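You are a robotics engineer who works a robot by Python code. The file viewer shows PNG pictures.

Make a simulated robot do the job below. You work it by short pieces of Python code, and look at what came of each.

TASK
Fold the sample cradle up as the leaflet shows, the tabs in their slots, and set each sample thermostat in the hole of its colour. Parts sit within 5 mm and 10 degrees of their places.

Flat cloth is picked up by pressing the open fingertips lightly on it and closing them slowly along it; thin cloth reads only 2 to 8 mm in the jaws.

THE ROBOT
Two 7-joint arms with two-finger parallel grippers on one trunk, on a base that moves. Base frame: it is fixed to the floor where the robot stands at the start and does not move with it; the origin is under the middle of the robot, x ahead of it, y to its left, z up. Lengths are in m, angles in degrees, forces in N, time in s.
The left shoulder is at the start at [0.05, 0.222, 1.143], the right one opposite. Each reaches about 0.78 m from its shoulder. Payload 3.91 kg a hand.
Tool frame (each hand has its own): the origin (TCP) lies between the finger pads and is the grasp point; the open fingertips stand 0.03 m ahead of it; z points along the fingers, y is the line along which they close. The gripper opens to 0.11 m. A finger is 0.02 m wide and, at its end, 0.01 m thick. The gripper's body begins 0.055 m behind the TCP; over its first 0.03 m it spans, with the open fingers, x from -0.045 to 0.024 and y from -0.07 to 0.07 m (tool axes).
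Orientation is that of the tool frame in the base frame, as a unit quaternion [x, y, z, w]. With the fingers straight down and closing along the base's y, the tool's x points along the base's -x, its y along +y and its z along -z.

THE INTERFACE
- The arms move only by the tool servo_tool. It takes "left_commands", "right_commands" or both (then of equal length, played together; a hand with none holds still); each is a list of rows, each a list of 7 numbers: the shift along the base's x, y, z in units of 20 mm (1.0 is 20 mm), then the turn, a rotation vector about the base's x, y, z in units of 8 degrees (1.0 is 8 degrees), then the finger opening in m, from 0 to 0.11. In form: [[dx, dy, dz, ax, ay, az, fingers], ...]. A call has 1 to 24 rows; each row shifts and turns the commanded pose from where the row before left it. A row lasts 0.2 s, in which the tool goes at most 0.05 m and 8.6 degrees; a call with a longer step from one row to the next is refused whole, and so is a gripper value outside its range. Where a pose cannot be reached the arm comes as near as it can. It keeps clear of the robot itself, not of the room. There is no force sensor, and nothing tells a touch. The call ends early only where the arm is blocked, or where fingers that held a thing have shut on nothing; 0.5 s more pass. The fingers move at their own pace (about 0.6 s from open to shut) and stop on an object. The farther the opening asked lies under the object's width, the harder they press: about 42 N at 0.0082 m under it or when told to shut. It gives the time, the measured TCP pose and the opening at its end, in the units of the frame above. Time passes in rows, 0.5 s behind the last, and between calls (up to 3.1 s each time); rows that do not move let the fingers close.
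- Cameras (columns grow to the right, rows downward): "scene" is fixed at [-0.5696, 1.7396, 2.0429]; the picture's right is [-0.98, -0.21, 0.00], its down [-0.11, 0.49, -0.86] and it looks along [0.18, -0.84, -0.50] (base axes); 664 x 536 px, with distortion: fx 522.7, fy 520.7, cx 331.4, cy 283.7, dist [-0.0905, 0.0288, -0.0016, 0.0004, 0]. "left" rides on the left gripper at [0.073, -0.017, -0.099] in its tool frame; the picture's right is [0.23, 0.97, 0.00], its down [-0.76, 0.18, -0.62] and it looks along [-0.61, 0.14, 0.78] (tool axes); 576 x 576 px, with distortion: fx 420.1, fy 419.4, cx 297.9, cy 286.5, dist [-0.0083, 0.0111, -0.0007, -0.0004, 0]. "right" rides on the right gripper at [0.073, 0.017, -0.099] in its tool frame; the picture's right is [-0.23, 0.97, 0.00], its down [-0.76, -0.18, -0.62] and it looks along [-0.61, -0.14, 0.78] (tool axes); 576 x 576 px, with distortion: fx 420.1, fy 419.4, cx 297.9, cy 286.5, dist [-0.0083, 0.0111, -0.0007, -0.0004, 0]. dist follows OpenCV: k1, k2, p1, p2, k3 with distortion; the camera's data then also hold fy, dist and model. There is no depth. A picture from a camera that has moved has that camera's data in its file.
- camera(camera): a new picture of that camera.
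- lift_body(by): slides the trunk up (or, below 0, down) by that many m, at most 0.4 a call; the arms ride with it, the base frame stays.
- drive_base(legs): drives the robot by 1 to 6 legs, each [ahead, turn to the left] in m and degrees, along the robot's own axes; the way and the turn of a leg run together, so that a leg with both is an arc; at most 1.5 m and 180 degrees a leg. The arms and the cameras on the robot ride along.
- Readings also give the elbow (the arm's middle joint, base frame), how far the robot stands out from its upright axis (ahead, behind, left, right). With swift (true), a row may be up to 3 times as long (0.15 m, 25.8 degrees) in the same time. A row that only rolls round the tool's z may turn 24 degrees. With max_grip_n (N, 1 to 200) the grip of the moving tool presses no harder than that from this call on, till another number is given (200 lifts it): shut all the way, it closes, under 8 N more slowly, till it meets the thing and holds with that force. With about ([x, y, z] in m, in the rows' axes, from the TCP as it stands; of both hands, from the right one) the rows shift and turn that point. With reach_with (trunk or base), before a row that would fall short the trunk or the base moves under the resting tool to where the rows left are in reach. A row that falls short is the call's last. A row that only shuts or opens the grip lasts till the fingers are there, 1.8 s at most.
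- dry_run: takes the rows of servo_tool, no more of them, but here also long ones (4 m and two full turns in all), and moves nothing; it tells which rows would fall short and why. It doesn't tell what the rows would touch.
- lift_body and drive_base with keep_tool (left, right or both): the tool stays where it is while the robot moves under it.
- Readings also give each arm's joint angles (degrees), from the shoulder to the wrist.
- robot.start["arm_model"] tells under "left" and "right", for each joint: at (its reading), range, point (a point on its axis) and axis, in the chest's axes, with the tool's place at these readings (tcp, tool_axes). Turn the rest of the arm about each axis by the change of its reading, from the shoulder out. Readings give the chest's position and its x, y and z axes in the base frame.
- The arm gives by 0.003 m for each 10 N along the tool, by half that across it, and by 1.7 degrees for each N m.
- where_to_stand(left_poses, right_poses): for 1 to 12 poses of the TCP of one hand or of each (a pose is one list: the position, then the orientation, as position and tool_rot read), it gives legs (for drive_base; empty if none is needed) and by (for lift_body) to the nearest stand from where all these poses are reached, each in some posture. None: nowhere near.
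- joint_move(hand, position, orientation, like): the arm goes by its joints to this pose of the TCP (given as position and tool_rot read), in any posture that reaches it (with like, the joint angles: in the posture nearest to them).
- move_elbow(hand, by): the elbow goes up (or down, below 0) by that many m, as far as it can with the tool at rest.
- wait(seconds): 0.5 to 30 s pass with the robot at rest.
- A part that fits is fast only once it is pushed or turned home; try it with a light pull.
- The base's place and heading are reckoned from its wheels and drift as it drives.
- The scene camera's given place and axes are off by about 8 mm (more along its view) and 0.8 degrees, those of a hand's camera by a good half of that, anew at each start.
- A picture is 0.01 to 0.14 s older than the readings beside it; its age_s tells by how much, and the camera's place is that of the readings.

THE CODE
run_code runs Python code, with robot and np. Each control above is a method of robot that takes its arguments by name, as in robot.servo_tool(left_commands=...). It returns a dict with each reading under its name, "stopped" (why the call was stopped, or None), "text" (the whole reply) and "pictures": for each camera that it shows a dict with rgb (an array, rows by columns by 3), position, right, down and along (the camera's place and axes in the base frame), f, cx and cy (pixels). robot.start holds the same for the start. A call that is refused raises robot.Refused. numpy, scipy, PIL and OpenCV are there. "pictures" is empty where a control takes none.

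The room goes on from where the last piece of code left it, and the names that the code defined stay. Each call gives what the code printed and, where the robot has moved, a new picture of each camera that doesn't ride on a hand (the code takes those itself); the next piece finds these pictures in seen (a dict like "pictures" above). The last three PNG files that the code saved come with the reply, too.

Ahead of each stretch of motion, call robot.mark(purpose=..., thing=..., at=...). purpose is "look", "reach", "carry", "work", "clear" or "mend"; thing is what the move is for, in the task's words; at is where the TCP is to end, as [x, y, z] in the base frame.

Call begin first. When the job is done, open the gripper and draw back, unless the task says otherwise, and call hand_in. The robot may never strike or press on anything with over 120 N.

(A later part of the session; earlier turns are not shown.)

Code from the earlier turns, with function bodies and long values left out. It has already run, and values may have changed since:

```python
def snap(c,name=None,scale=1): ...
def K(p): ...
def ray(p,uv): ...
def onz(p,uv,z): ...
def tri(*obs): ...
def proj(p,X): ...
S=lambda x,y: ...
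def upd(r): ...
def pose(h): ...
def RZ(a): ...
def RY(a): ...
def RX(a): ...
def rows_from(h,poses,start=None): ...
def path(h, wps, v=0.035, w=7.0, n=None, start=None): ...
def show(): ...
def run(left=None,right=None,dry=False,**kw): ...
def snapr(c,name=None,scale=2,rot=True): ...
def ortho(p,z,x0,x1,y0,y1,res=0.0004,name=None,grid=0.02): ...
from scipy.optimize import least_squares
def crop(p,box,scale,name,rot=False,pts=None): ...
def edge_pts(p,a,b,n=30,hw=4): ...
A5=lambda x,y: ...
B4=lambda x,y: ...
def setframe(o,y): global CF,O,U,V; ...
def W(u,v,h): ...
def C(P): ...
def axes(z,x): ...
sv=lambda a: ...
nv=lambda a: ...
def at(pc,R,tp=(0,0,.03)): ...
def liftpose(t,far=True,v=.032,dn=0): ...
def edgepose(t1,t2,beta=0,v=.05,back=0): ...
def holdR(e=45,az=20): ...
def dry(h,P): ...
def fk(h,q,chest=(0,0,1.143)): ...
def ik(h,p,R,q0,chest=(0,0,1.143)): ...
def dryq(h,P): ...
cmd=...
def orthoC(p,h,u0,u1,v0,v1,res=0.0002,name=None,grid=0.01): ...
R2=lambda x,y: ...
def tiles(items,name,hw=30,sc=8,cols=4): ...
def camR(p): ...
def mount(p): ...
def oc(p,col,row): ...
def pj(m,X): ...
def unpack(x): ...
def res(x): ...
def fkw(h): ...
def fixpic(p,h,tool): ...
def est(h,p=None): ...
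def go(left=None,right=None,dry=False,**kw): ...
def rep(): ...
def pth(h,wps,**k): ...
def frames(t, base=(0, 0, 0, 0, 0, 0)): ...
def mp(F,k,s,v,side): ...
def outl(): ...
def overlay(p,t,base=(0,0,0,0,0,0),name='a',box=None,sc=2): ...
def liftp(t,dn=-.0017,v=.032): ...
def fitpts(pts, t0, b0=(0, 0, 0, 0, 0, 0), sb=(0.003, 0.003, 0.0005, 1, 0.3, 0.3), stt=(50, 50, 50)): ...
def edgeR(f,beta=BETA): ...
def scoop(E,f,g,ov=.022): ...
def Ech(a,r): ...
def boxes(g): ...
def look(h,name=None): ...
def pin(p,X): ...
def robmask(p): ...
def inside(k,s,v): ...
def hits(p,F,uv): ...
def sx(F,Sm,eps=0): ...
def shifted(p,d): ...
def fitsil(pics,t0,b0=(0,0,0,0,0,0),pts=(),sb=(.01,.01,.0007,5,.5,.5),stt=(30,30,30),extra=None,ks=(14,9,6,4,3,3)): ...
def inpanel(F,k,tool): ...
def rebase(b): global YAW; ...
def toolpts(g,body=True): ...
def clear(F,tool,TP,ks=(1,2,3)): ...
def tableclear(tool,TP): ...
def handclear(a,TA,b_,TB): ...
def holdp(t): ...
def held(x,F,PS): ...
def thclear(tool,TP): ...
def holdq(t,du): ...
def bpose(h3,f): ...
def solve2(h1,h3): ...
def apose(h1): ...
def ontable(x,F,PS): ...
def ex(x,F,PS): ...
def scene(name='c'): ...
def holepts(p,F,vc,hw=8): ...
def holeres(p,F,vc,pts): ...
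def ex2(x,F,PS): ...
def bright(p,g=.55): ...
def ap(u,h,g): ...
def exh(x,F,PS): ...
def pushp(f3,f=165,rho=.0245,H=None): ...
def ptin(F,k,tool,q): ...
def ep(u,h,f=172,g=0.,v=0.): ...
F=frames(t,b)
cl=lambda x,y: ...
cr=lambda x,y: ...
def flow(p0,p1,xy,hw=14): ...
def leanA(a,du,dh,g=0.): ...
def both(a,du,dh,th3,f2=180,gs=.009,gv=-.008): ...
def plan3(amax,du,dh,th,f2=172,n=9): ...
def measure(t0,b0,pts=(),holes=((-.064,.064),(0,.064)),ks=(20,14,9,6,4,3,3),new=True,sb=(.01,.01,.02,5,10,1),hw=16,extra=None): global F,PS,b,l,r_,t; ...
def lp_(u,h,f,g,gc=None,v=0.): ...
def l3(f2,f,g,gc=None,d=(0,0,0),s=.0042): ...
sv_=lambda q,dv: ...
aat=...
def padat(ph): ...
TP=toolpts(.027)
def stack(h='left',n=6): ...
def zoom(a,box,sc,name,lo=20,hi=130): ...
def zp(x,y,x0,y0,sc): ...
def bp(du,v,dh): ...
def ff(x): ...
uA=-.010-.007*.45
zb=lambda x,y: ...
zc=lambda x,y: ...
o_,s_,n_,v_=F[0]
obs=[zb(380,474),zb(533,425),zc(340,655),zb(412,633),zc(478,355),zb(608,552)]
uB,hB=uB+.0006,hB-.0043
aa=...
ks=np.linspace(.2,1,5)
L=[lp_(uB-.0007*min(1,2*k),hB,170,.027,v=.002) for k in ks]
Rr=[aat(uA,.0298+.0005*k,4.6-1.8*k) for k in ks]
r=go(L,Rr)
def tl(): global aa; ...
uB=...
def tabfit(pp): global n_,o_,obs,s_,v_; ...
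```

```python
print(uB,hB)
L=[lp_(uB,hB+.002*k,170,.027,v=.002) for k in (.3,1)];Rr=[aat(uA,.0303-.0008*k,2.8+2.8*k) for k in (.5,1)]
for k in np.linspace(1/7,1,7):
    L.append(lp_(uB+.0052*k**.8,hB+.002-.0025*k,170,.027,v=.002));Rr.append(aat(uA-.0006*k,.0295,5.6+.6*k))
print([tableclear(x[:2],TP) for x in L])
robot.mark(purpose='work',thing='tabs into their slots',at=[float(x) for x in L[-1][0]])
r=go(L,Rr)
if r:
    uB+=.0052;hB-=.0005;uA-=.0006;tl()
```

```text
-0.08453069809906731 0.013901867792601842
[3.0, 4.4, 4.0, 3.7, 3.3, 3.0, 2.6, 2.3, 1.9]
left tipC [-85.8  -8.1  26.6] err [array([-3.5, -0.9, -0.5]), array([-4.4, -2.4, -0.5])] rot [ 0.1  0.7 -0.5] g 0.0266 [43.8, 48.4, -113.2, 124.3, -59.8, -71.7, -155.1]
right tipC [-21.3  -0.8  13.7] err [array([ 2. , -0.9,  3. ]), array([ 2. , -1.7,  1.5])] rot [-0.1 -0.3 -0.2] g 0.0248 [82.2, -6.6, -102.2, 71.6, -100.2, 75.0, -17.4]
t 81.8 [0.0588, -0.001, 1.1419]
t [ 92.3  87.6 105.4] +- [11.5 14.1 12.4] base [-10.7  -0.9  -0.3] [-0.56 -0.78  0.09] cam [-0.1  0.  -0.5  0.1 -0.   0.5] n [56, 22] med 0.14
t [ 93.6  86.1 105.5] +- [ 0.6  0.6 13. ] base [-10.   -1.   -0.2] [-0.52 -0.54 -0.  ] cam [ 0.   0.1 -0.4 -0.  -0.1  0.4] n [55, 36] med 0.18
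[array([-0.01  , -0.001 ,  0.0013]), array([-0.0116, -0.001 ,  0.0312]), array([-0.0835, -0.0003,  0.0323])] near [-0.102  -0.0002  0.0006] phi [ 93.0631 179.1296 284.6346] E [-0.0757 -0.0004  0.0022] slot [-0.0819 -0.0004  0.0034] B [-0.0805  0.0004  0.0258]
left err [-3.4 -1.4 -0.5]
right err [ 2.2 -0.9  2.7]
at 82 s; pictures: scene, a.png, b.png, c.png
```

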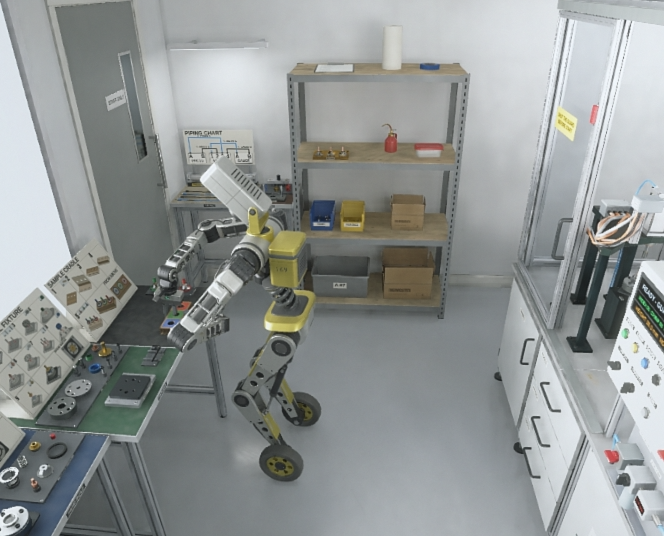

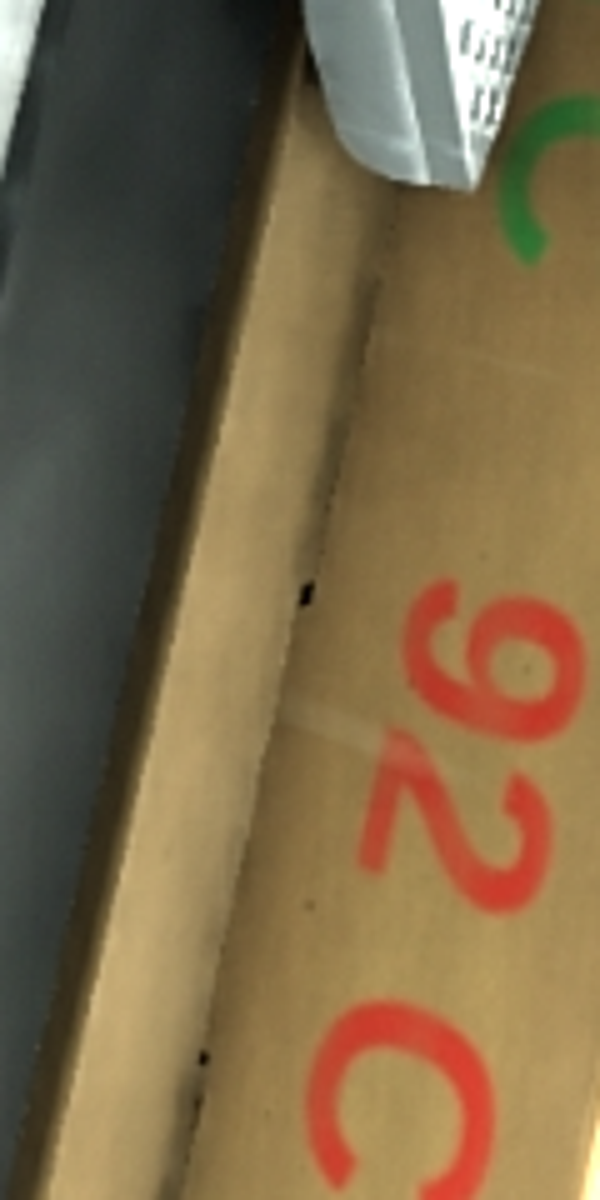

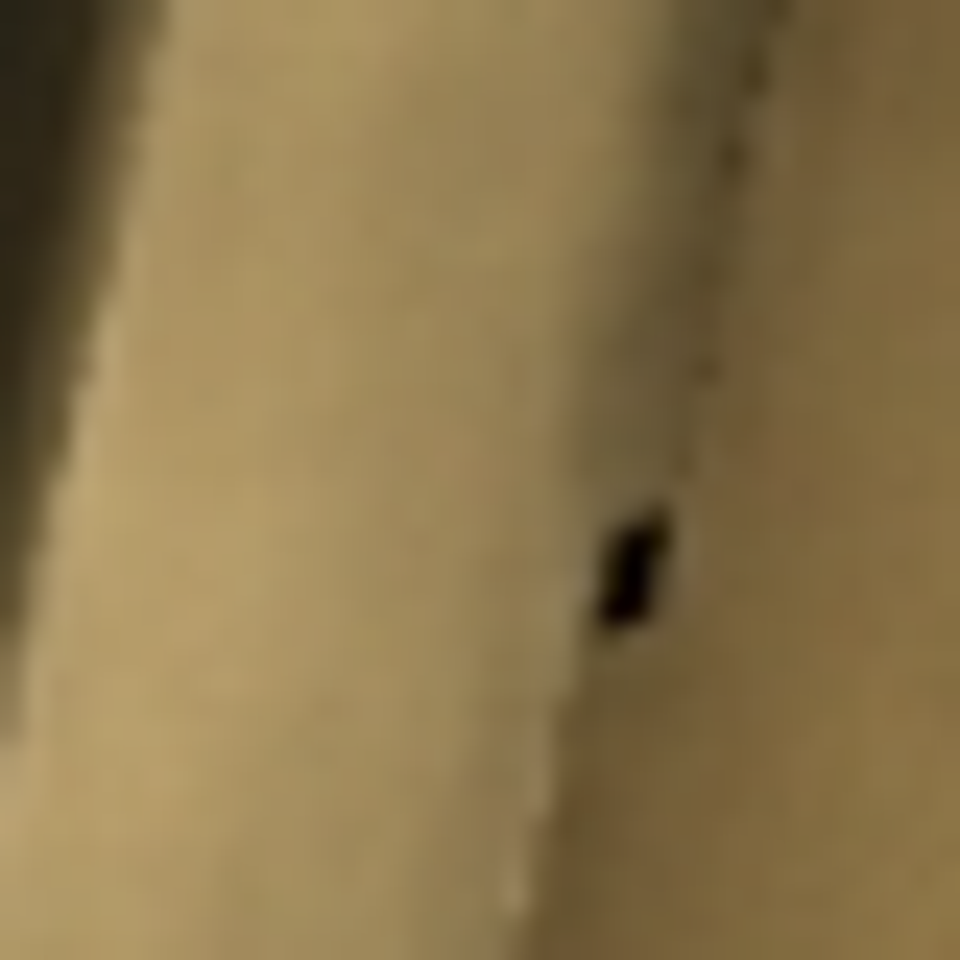

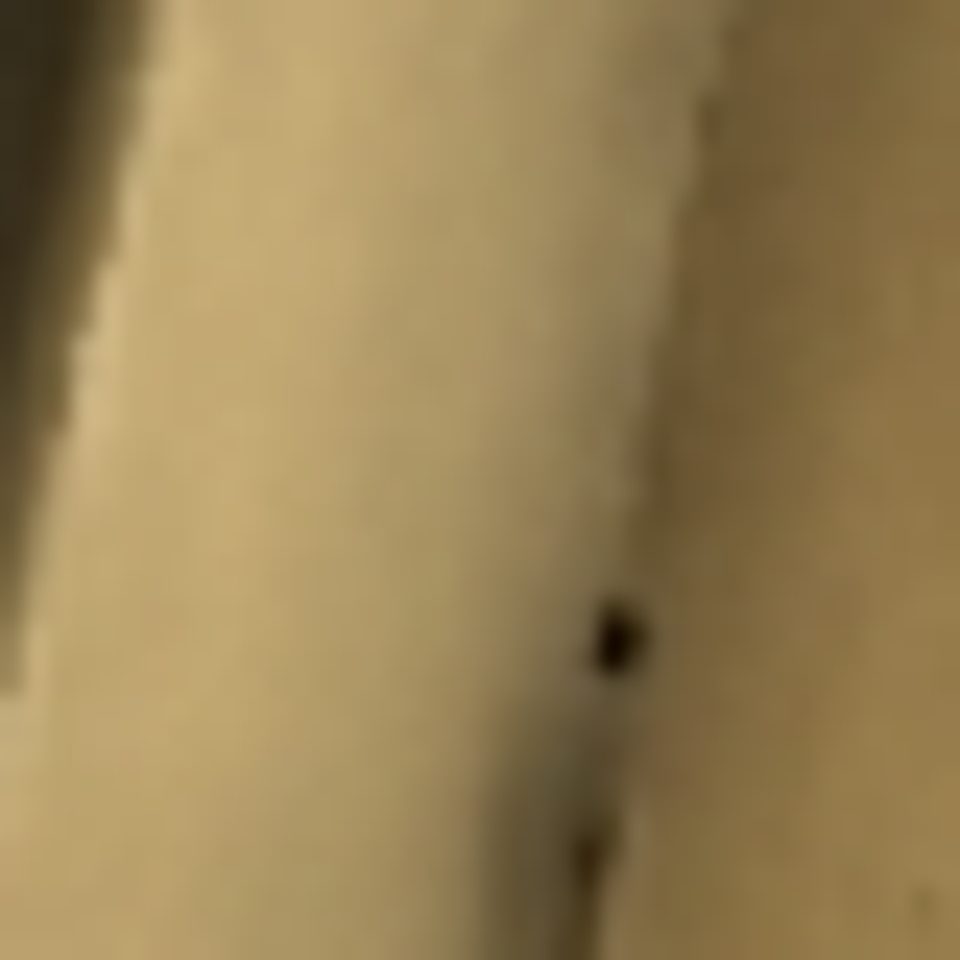

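```python
L=[lp_(uB-.009*k,hB,170,.027,v=.002) for k in (.25,.5,.75,1)]
robot.mark(purpose='clear',thing='tab wall of the sample cradle',at=[float(x) for x in L[-1][0]])
r=go(L)
if r:
    uB-=.009;tl();zoom(aa,(70,200,400,576),3,'c',10,170)
```

```text
left tipC [-90.1  -6.5  27.5] err [array([ 0.8, -0.7, -0.3]), array([0.5, 0.2, 0.8])] rot [ 0.2  0.5 -0. ] g 0.0264 [43.0, 48.3, -113.3, 124.6, -60.5, -72.7, -155.6]
right tipC [-21.9   1.3  13.9] err [array([1.5, 1.4, 1.8]), array([1.3, 0.2, 3. ])] rot [-0.1 -0.4 -0.3] g 0.0248 [82.3, -6.5, -102.3, 72.1, -100.4, 74.9, -16.9]
t 82.9 [0.059, 0.0007, 1.1434]
t [ 93.4  86.2 103.9] +- [ 0.7  0.6 13.1] base [-11.2  -0.   -0.4] [-0.56 -0.35  0.17] cam [ 0.1  0.2 -0.4 -0.1 -0.2  0.4] n [56, 43] med 0.15
t [ 93.6  86.1 105.2] +- [ 0.6  0.6 12.4] base [-11.1  -0.1  -0.5] [-0.56 -0.39  0.09] cam [ 0.1  0.2 -0.3 -0.1 -0.2  0.3] n [56, 43] med 0.17
[array([-0.0111, -0.0001,  0.001 ]), array([-0.0128, -0.0001,  0.031 ]), array([-0.0848,  0.0006,  0.0319])] near [-0.1031  0.0008  0.0001] phi [ 93.1769 179.2394 284.4303] E [-0.077   0.0006  0.0018] slot [-0.0831  0.0006  0.003 ] B [-0.0854  0.0021  0.0264]
left err [ 0.6  0.1 -0.1]
right err [ 1.  -0.   2.5]
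at 83 s; pictures: scene, a.png, b.png, c.png
```

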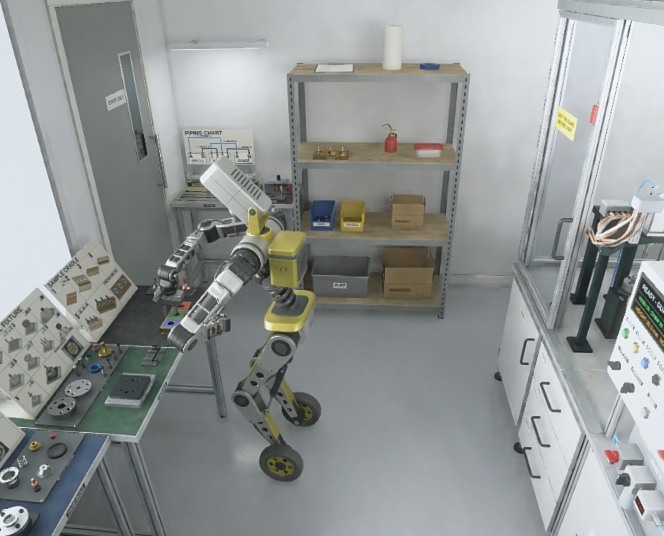

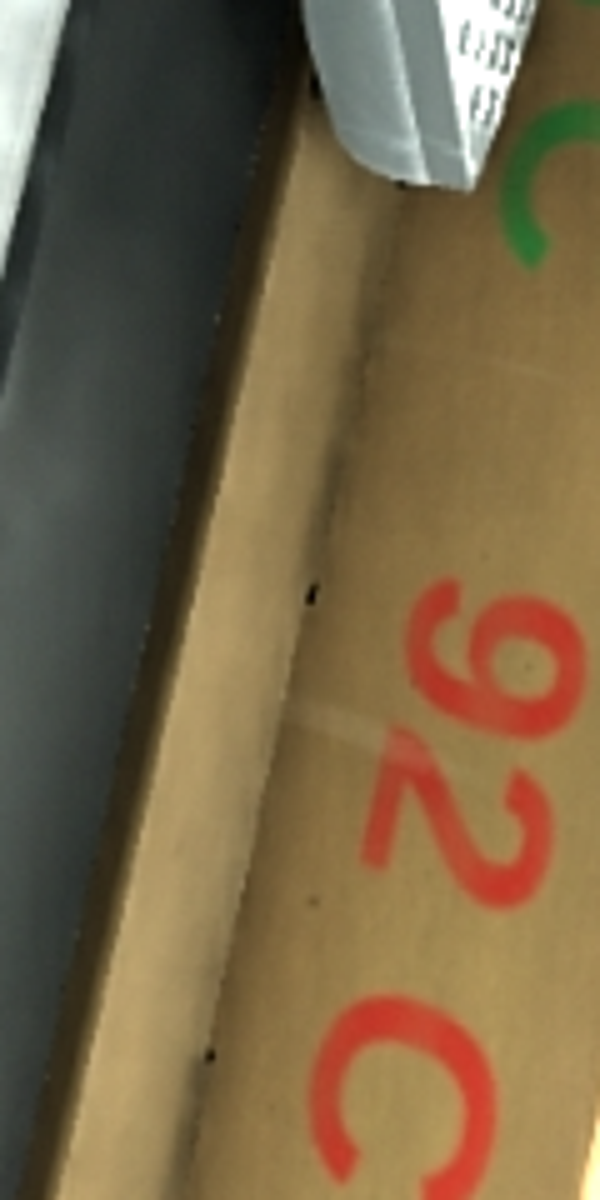

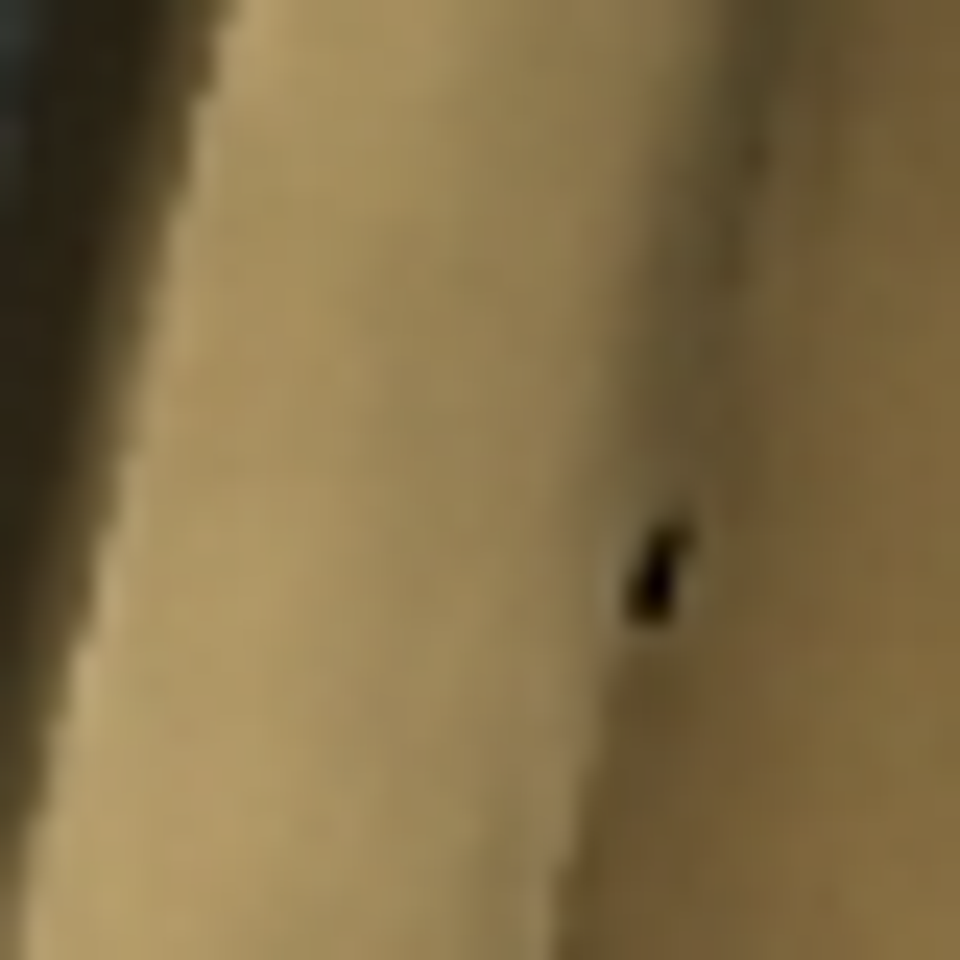

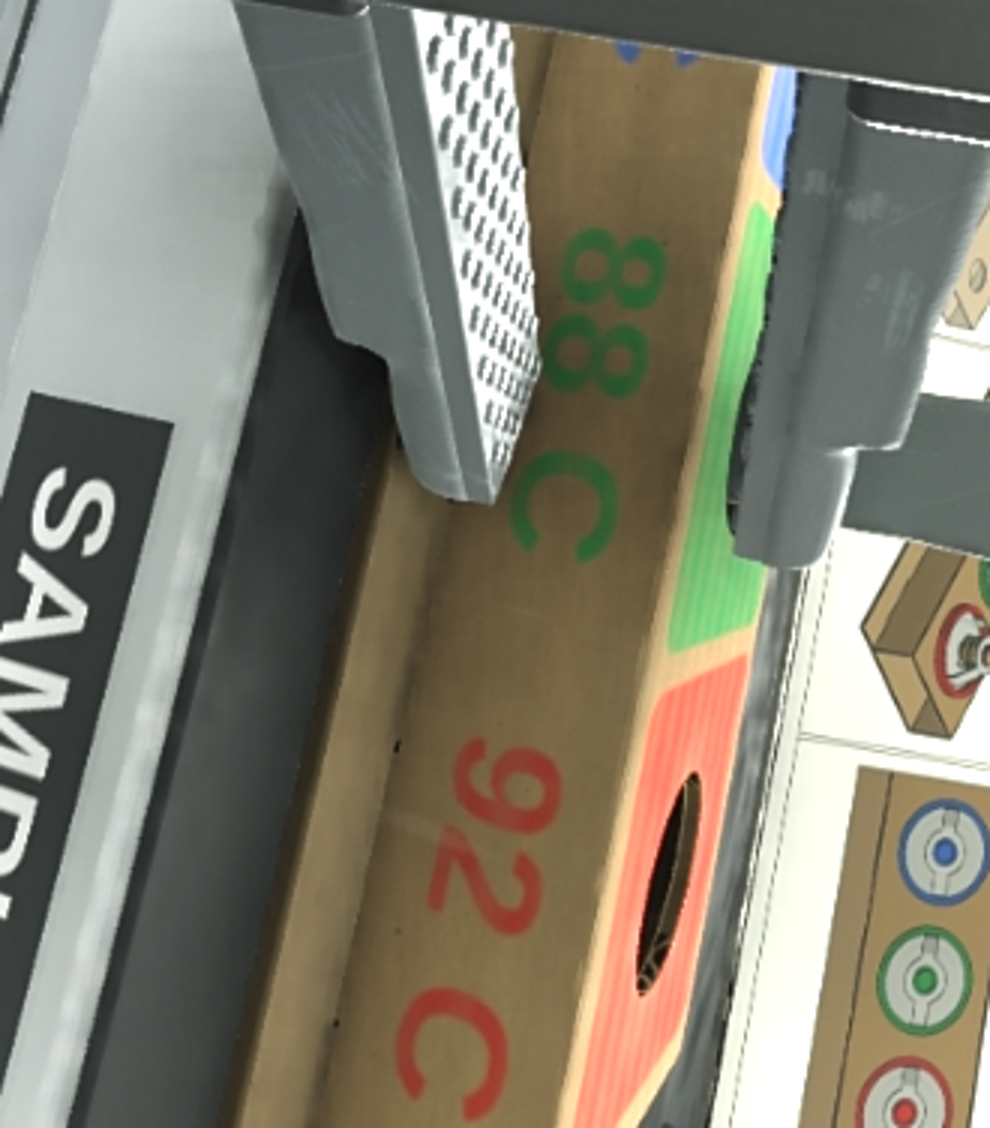

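```python
w=[ep(-.092,.034,170,.018,v=.002),ep(-.091,.048,170,.0,v=.002),ep(-.084,.052,170,0.,v=.002),ep(-.078,.050,170,0.,v=.002),ep(-.078,.044,170,0.,v=.002),ep(-.078,.0385,170,0.,v=.002)+(.002,)]
T0=toolpts(0.);TA=toolpts(.025)
print([handclear(x[:2],T0,cmd['right'],TA) for x in w])
robot.mark(purpose='work',thing='press the tabs home',at=[float(x) for x in w[-1][0]])
r=go(pth('left',w))
if r:
    measure((93,86,93),(-.011,-.001,0,-.8,0,0))
    aa=stack();zoom(aa,(20,200,350,576),3,'c',10,170);zoom(aa,(110,330,230,570),5,'a')
```

```text
[35.1, 22.9, 17.7, 18.7, 20.2, 20.8]
left tipC [-82.   -7.   42.2] err [array([ 0.6, -0.5,  3. ]), array([ 0.8, -1. ,  2.8])] rot [-0.  -0.  -0.1] g 0.0 [45.2, 49.1, -113.0, 126.4, -58.7, -72.3, -156.5]
right tipC [-21.7   1.2  13.5] err [array([1. , 1.6, 1.7]), array([ 1.9, -0.2,  2.3])] rot [-0.  -0.7 -0.2] g 0.0248 [82.2, -6.5, -102.4, 72.2, -100.8, 74.7, -16.7]
t 84.8 [0.0592, 0.0001, 1.1434]
t [ 93.5  86.8 107.5] +- [10.7 14.  12.8] base [-11.    0.   -0.1] [-0.62 -0.74 -0.02] cam [-0.   0.1 -0.5  0.  -0.1  0.5] n [75, 27] med 0.18
t [ 94.4  85.4 109.6] +- [ 0.6  0.6 11.5] base [-10.2   0.   -0.2] [-0.57 -0.39 -0.01] cam [-0.1  0.2 -0.6  0.1 -0.2  0.6] n [75, 49] med 0.15
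[array([-0.0102,  0.    ,  0.0013]), array([-0.0123,  0.    ,  0.0312]), array([-0.0843,  0.0008,  0.0319])] near [-0.1022  0.0009  0.0004] phi [ 94.0108 179.4488 289.079 ] E [-0.0741  0.0006  0.0025] slot [-0.0822  0.0007  0.0033] B [-0.0776  0.0013  0.0413]
left err [ 0.4 -0.6  2.7]
right err [1.4 0.1 2.6]
at 85 s; pictures: scene, right.png, c.png, a.png
```

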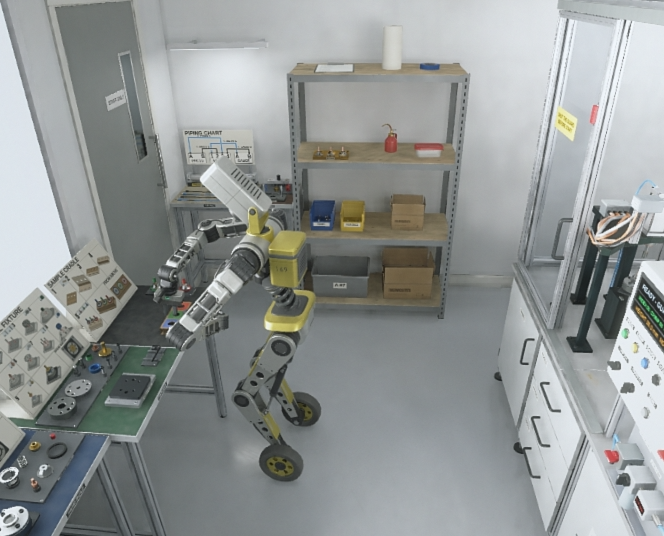

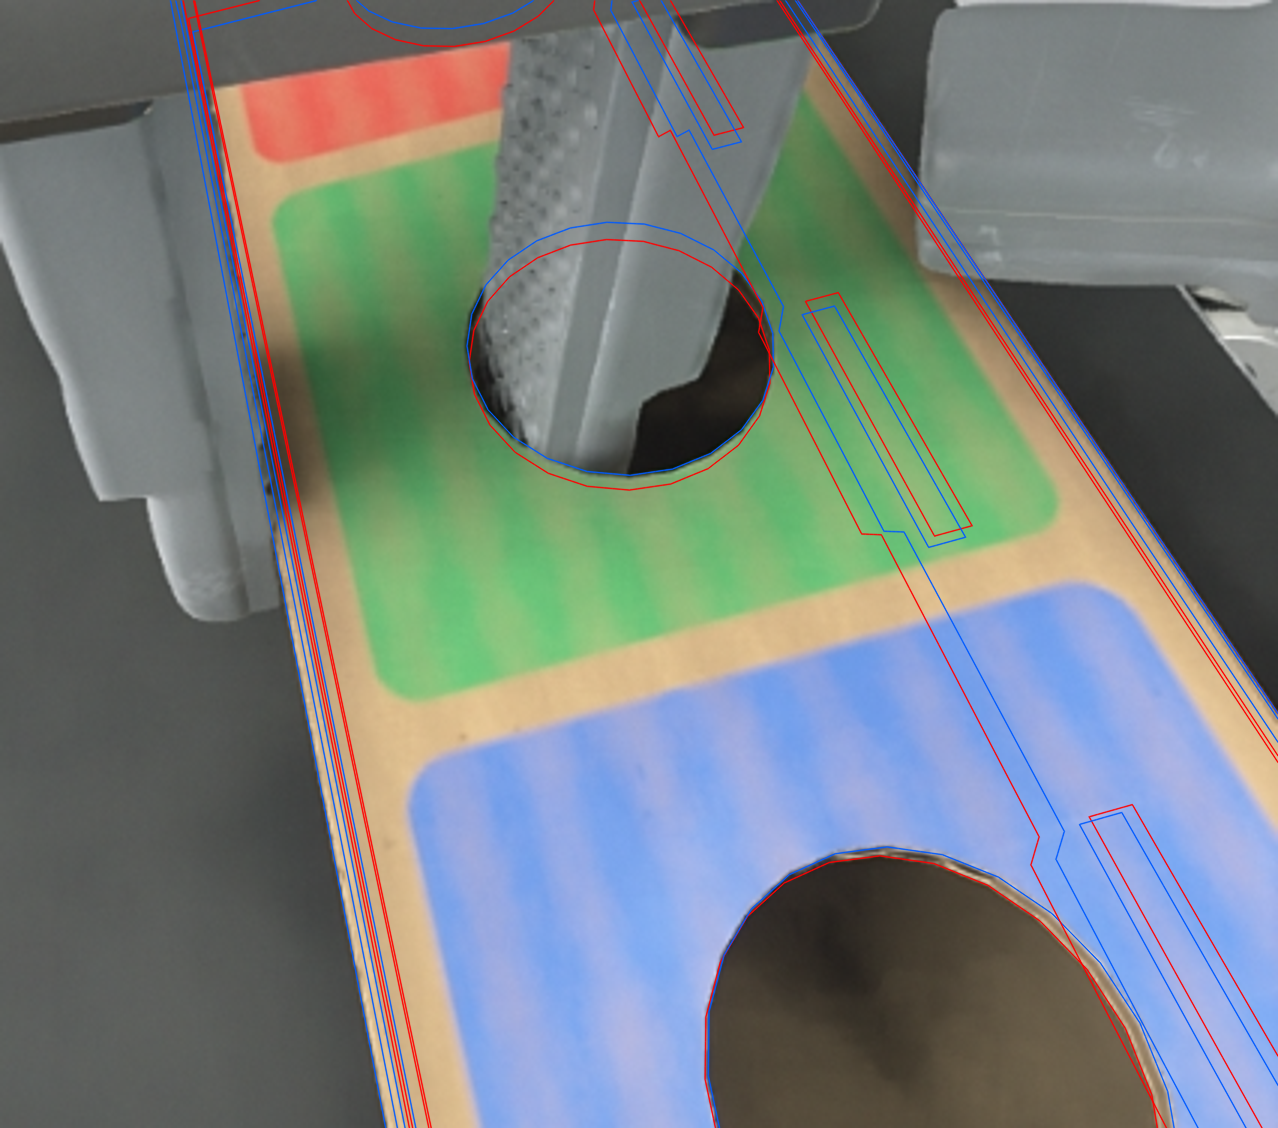

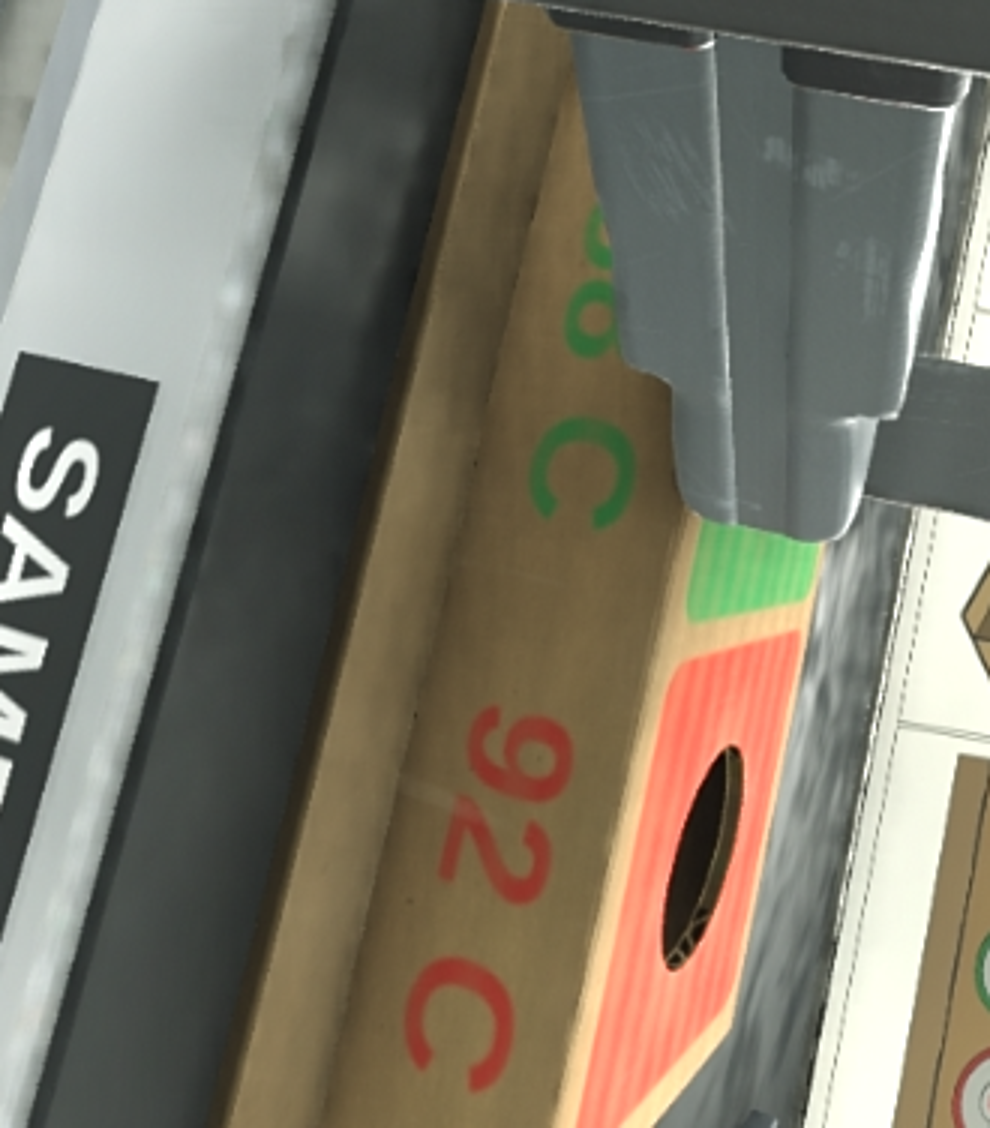

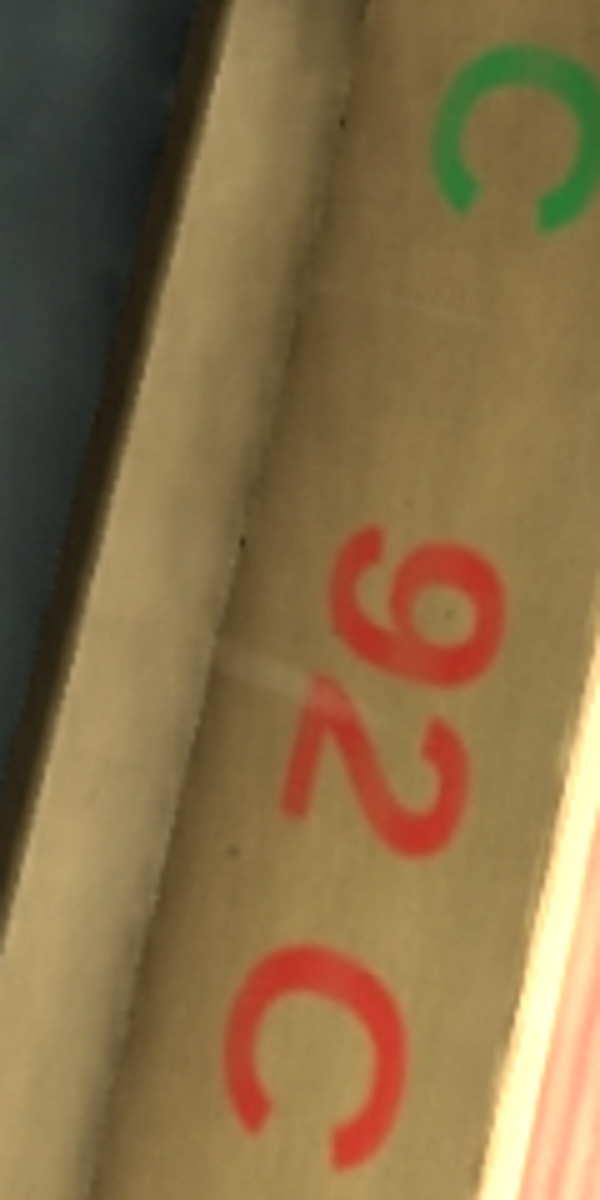

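```python
ks=np.linspace(.25,1,4)
L=[ep(-.078+.002*k,.0385+.0045*k,170,0.,v=.002) for k in ks];Rr=[aat(uA+.0025*k,.0295+.0015*k,6.2-4.2*k) for k in ks]
robot.mark(purpose='work',thing='light pull on the tabs',at=[float(x) for x in Rr[-1][0]])
r=go(L,Rr)
if r:
    uA+=.0025
    measure((92,88,92),(-.010,0,0,-.6,-1,0))
    aa=stack();zoom(aa,(20,200,350,576),3,'c',10,170);zoom(aa,(110,330,230,570),5,'a')
```

```text
left tipC [-79.2  -8.2  45.5] err [array([ 1.6, -2.9,  0.3]), array([ 1.5, -0.9,  2.9])] rot [-0.1 -0.1 -0.3] g 0.0 [45.8, 49.6, -112.7, 127.1, -58.2, -71.8, -156.8]
right tipC [-20.9   0.3  14.6] err [array([0.3, 0.1, 1. ]), array([ 1.2, -0.7,  0.5])] rot [-0.  -1.2 -0.2] g 0.0249 [81.6, -7.5, -101.1, 67.9, -97.1, 76.6, -21.1]
t 86.0 [0.0597, 0.0003, 1.1433]
t [94.5 85.8 96.4] +- [ 0.6  0.6 14.4] base [-10.5  -0.3  -0.3] [-0.48 -4.03  0.14] cam [-0.1  0.2 -0.3  0.1 -0.1  0.3] n [74, 45] med 0.12
t [ 94.8  85.3 104.8] +- [ 0.6  0.6 12.4] base [-10.5  -0.3  -0.5] [-0.5  -4.16 -0.  ] cam [-0.1  0.1 -0.1  0.1 -0.1  0.1] n [74, 45] med 0.14
[array([-0.0104, -0.0003,  0.0009]), array([-0.0107, -0.0003,  0.0309]), array([-0.0825,  0.0003,  0.036 ])] near [-0.1022  0.0005  0.0061] phi [ 90.5925 175.9425 280.7555] E [-0.0767  0.0002  0.0055] slot [-0.0821  0.0003  0.0077] B [-0.0748  0.0004  0.0449]
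left err [ 1.3 -1.4  1.8]
right err [ 0.5 -0.3  0.8]
at 86 s; pictures: scene, right.png, c.png, a.png
```

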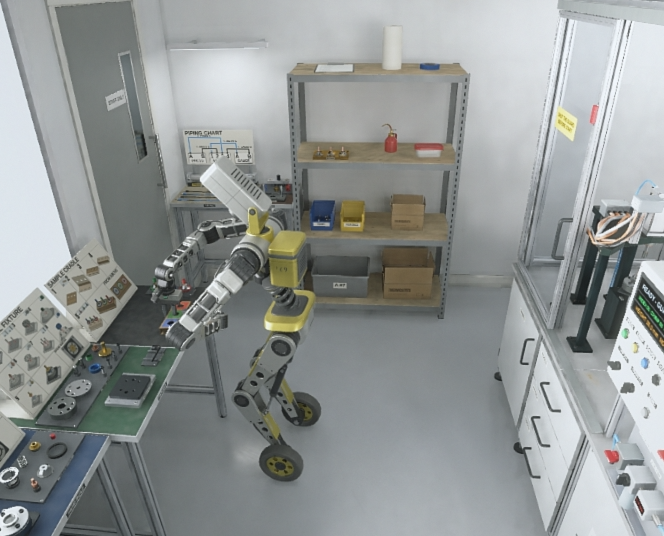

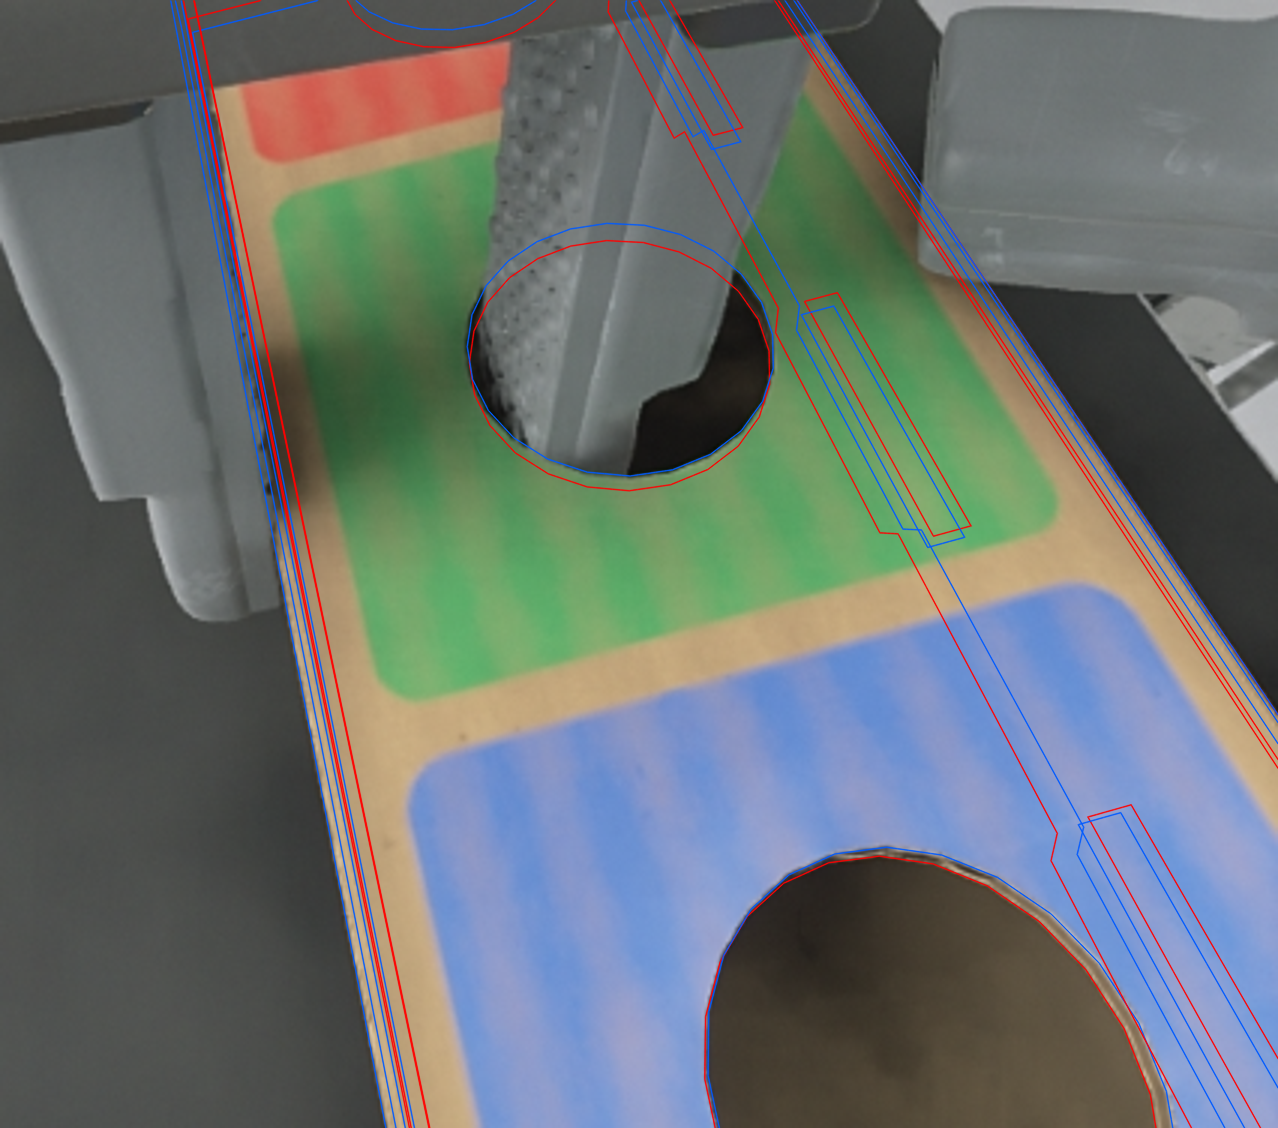

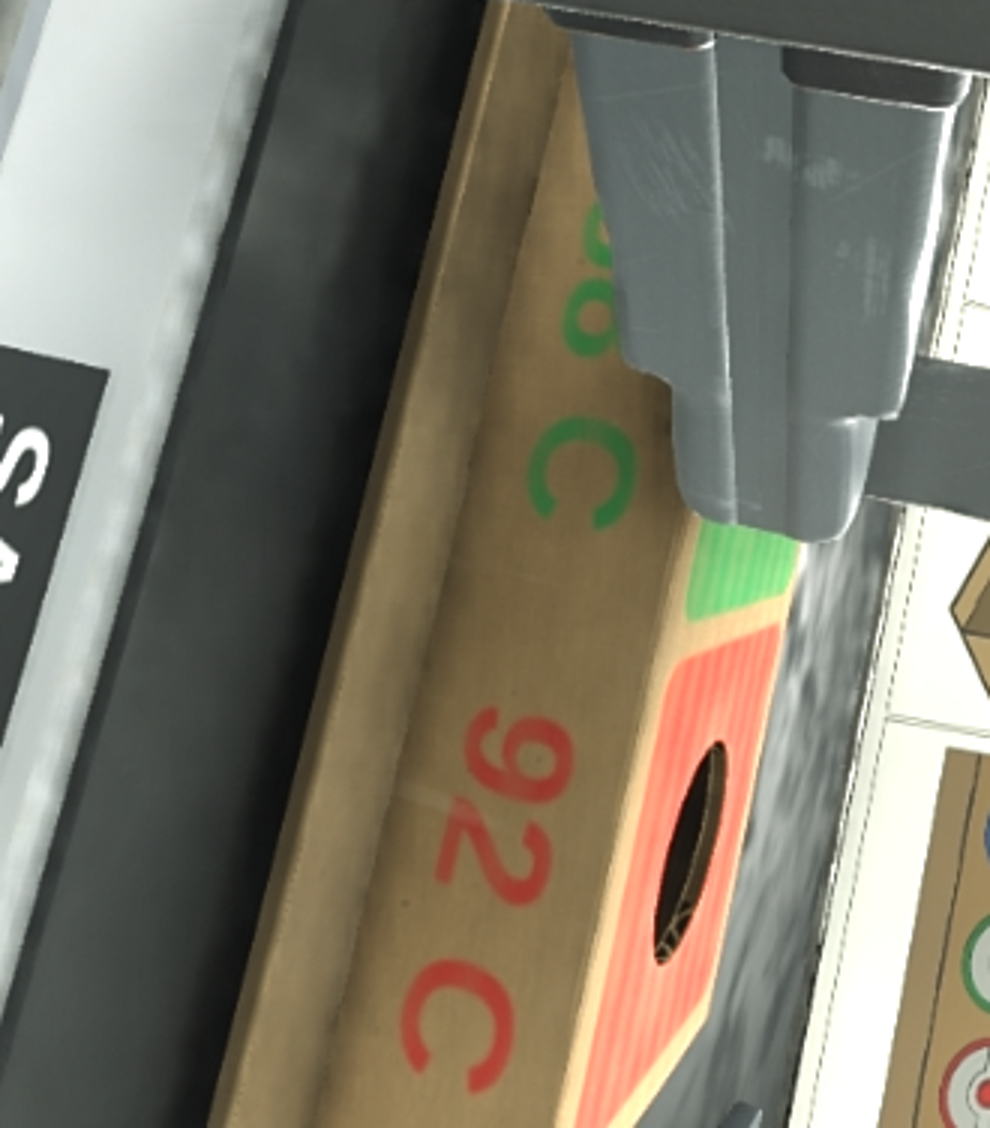

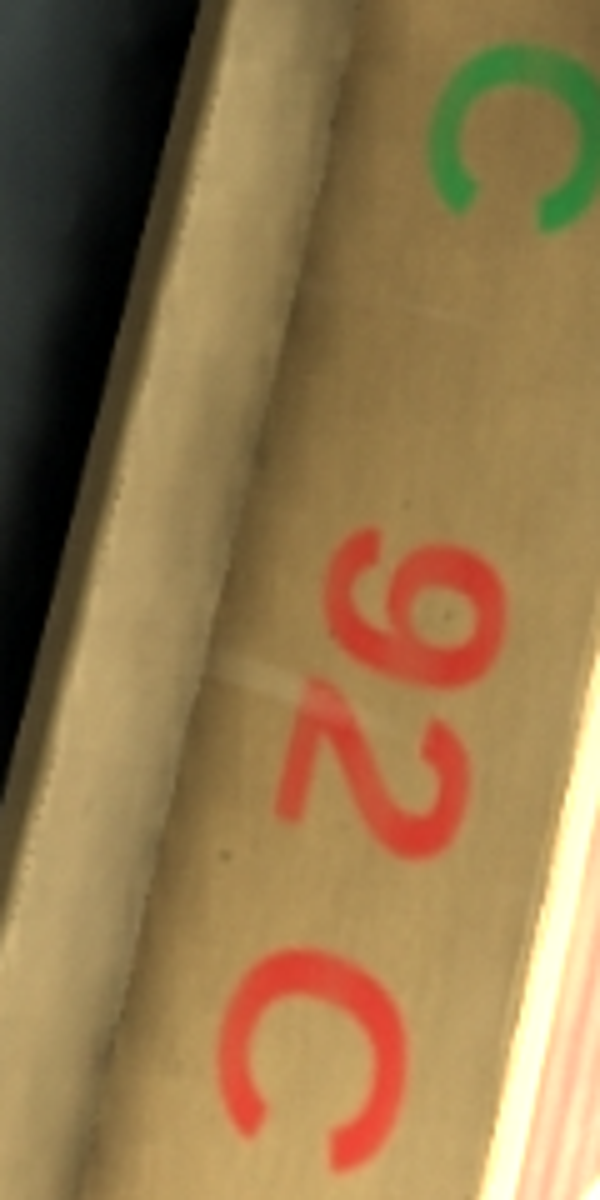

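```python
ks=np.linspace(.25,1,4)
L=[ep(-.076,.043-.006*k,170,0.,v=.002) for k in ks];Rr=[aat(uA+.0015*k,.031-.0005*k,2.-4.*k) for k in ks]
robot.mark(purpose='work',thing='square the sample cradle',at=[float(x) for x in L[-1][0]])
r=go(L,Rr)
if r:
    uA+=.0015
    measure((90,90,90),(-.010,0,0,-.6,0,0))
```

```text
left tipC [-79.7  -8.2  44.4] err [array([ 0.8, -1.8,  6.2]), array([ 1.1, -1.9,  6.1])] rot [-0.4 -0.7 -0.1] g 0.0 [45.2, 49.0, -112.7, 126.0, -59.3, -72.2, -156.1]
right tipC [-21.1  -0.9  14.8] err [array([-0.3, -1.3,  0.4]), array([-0.1, -1.5,  1. ])] rot [-0.1 -2.1  0. ] g 0.0251 [81.0, -8.5, -100.1, 64.1, -94.4, 78.4, -24.8]
t 87.0 [0.059, -0.0001, 1.1435]
t [ 94.7  85.2 103.6] +- [ 0.5  0.6 12.5] base [-9.3 -1.2 -0.3] [-0.26 -3.77  0.02] cam [-0.1 -0.2 -0.2  0.1  0.2  0.2] n [74, 31] med 0.11
t [ 94.9  84.9 109.3] +- [ 0.5  0.6 11.8] base [-9.4 -1.3 -0.5] [-0.31 -3.94 -0.06] cam [-0.  -0.2 -0.2  0.   0.2  0.2] n [74, 31] med 0.16
[array([-0.0093, -0.0013,  0.001 ]), array([-0.0098, -0.0013,  0.031 ]), array([-0.0817, -0.0009,  0.0361])] near [-0.1012 -0.0008  0.0058] phi [ 90.9981 175.911  285.1815] E [-0.0735 -0.001   0.0061] slot [-0.081  -0.0009  0.0074] B [-0.0749 -0.0002  0.0443]
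left err [ 1.  -2.1  6.9]
right err [-0.3 -1.2  1.4]
at 87 s; pictures: scene, left.png, right.png, c.png
```

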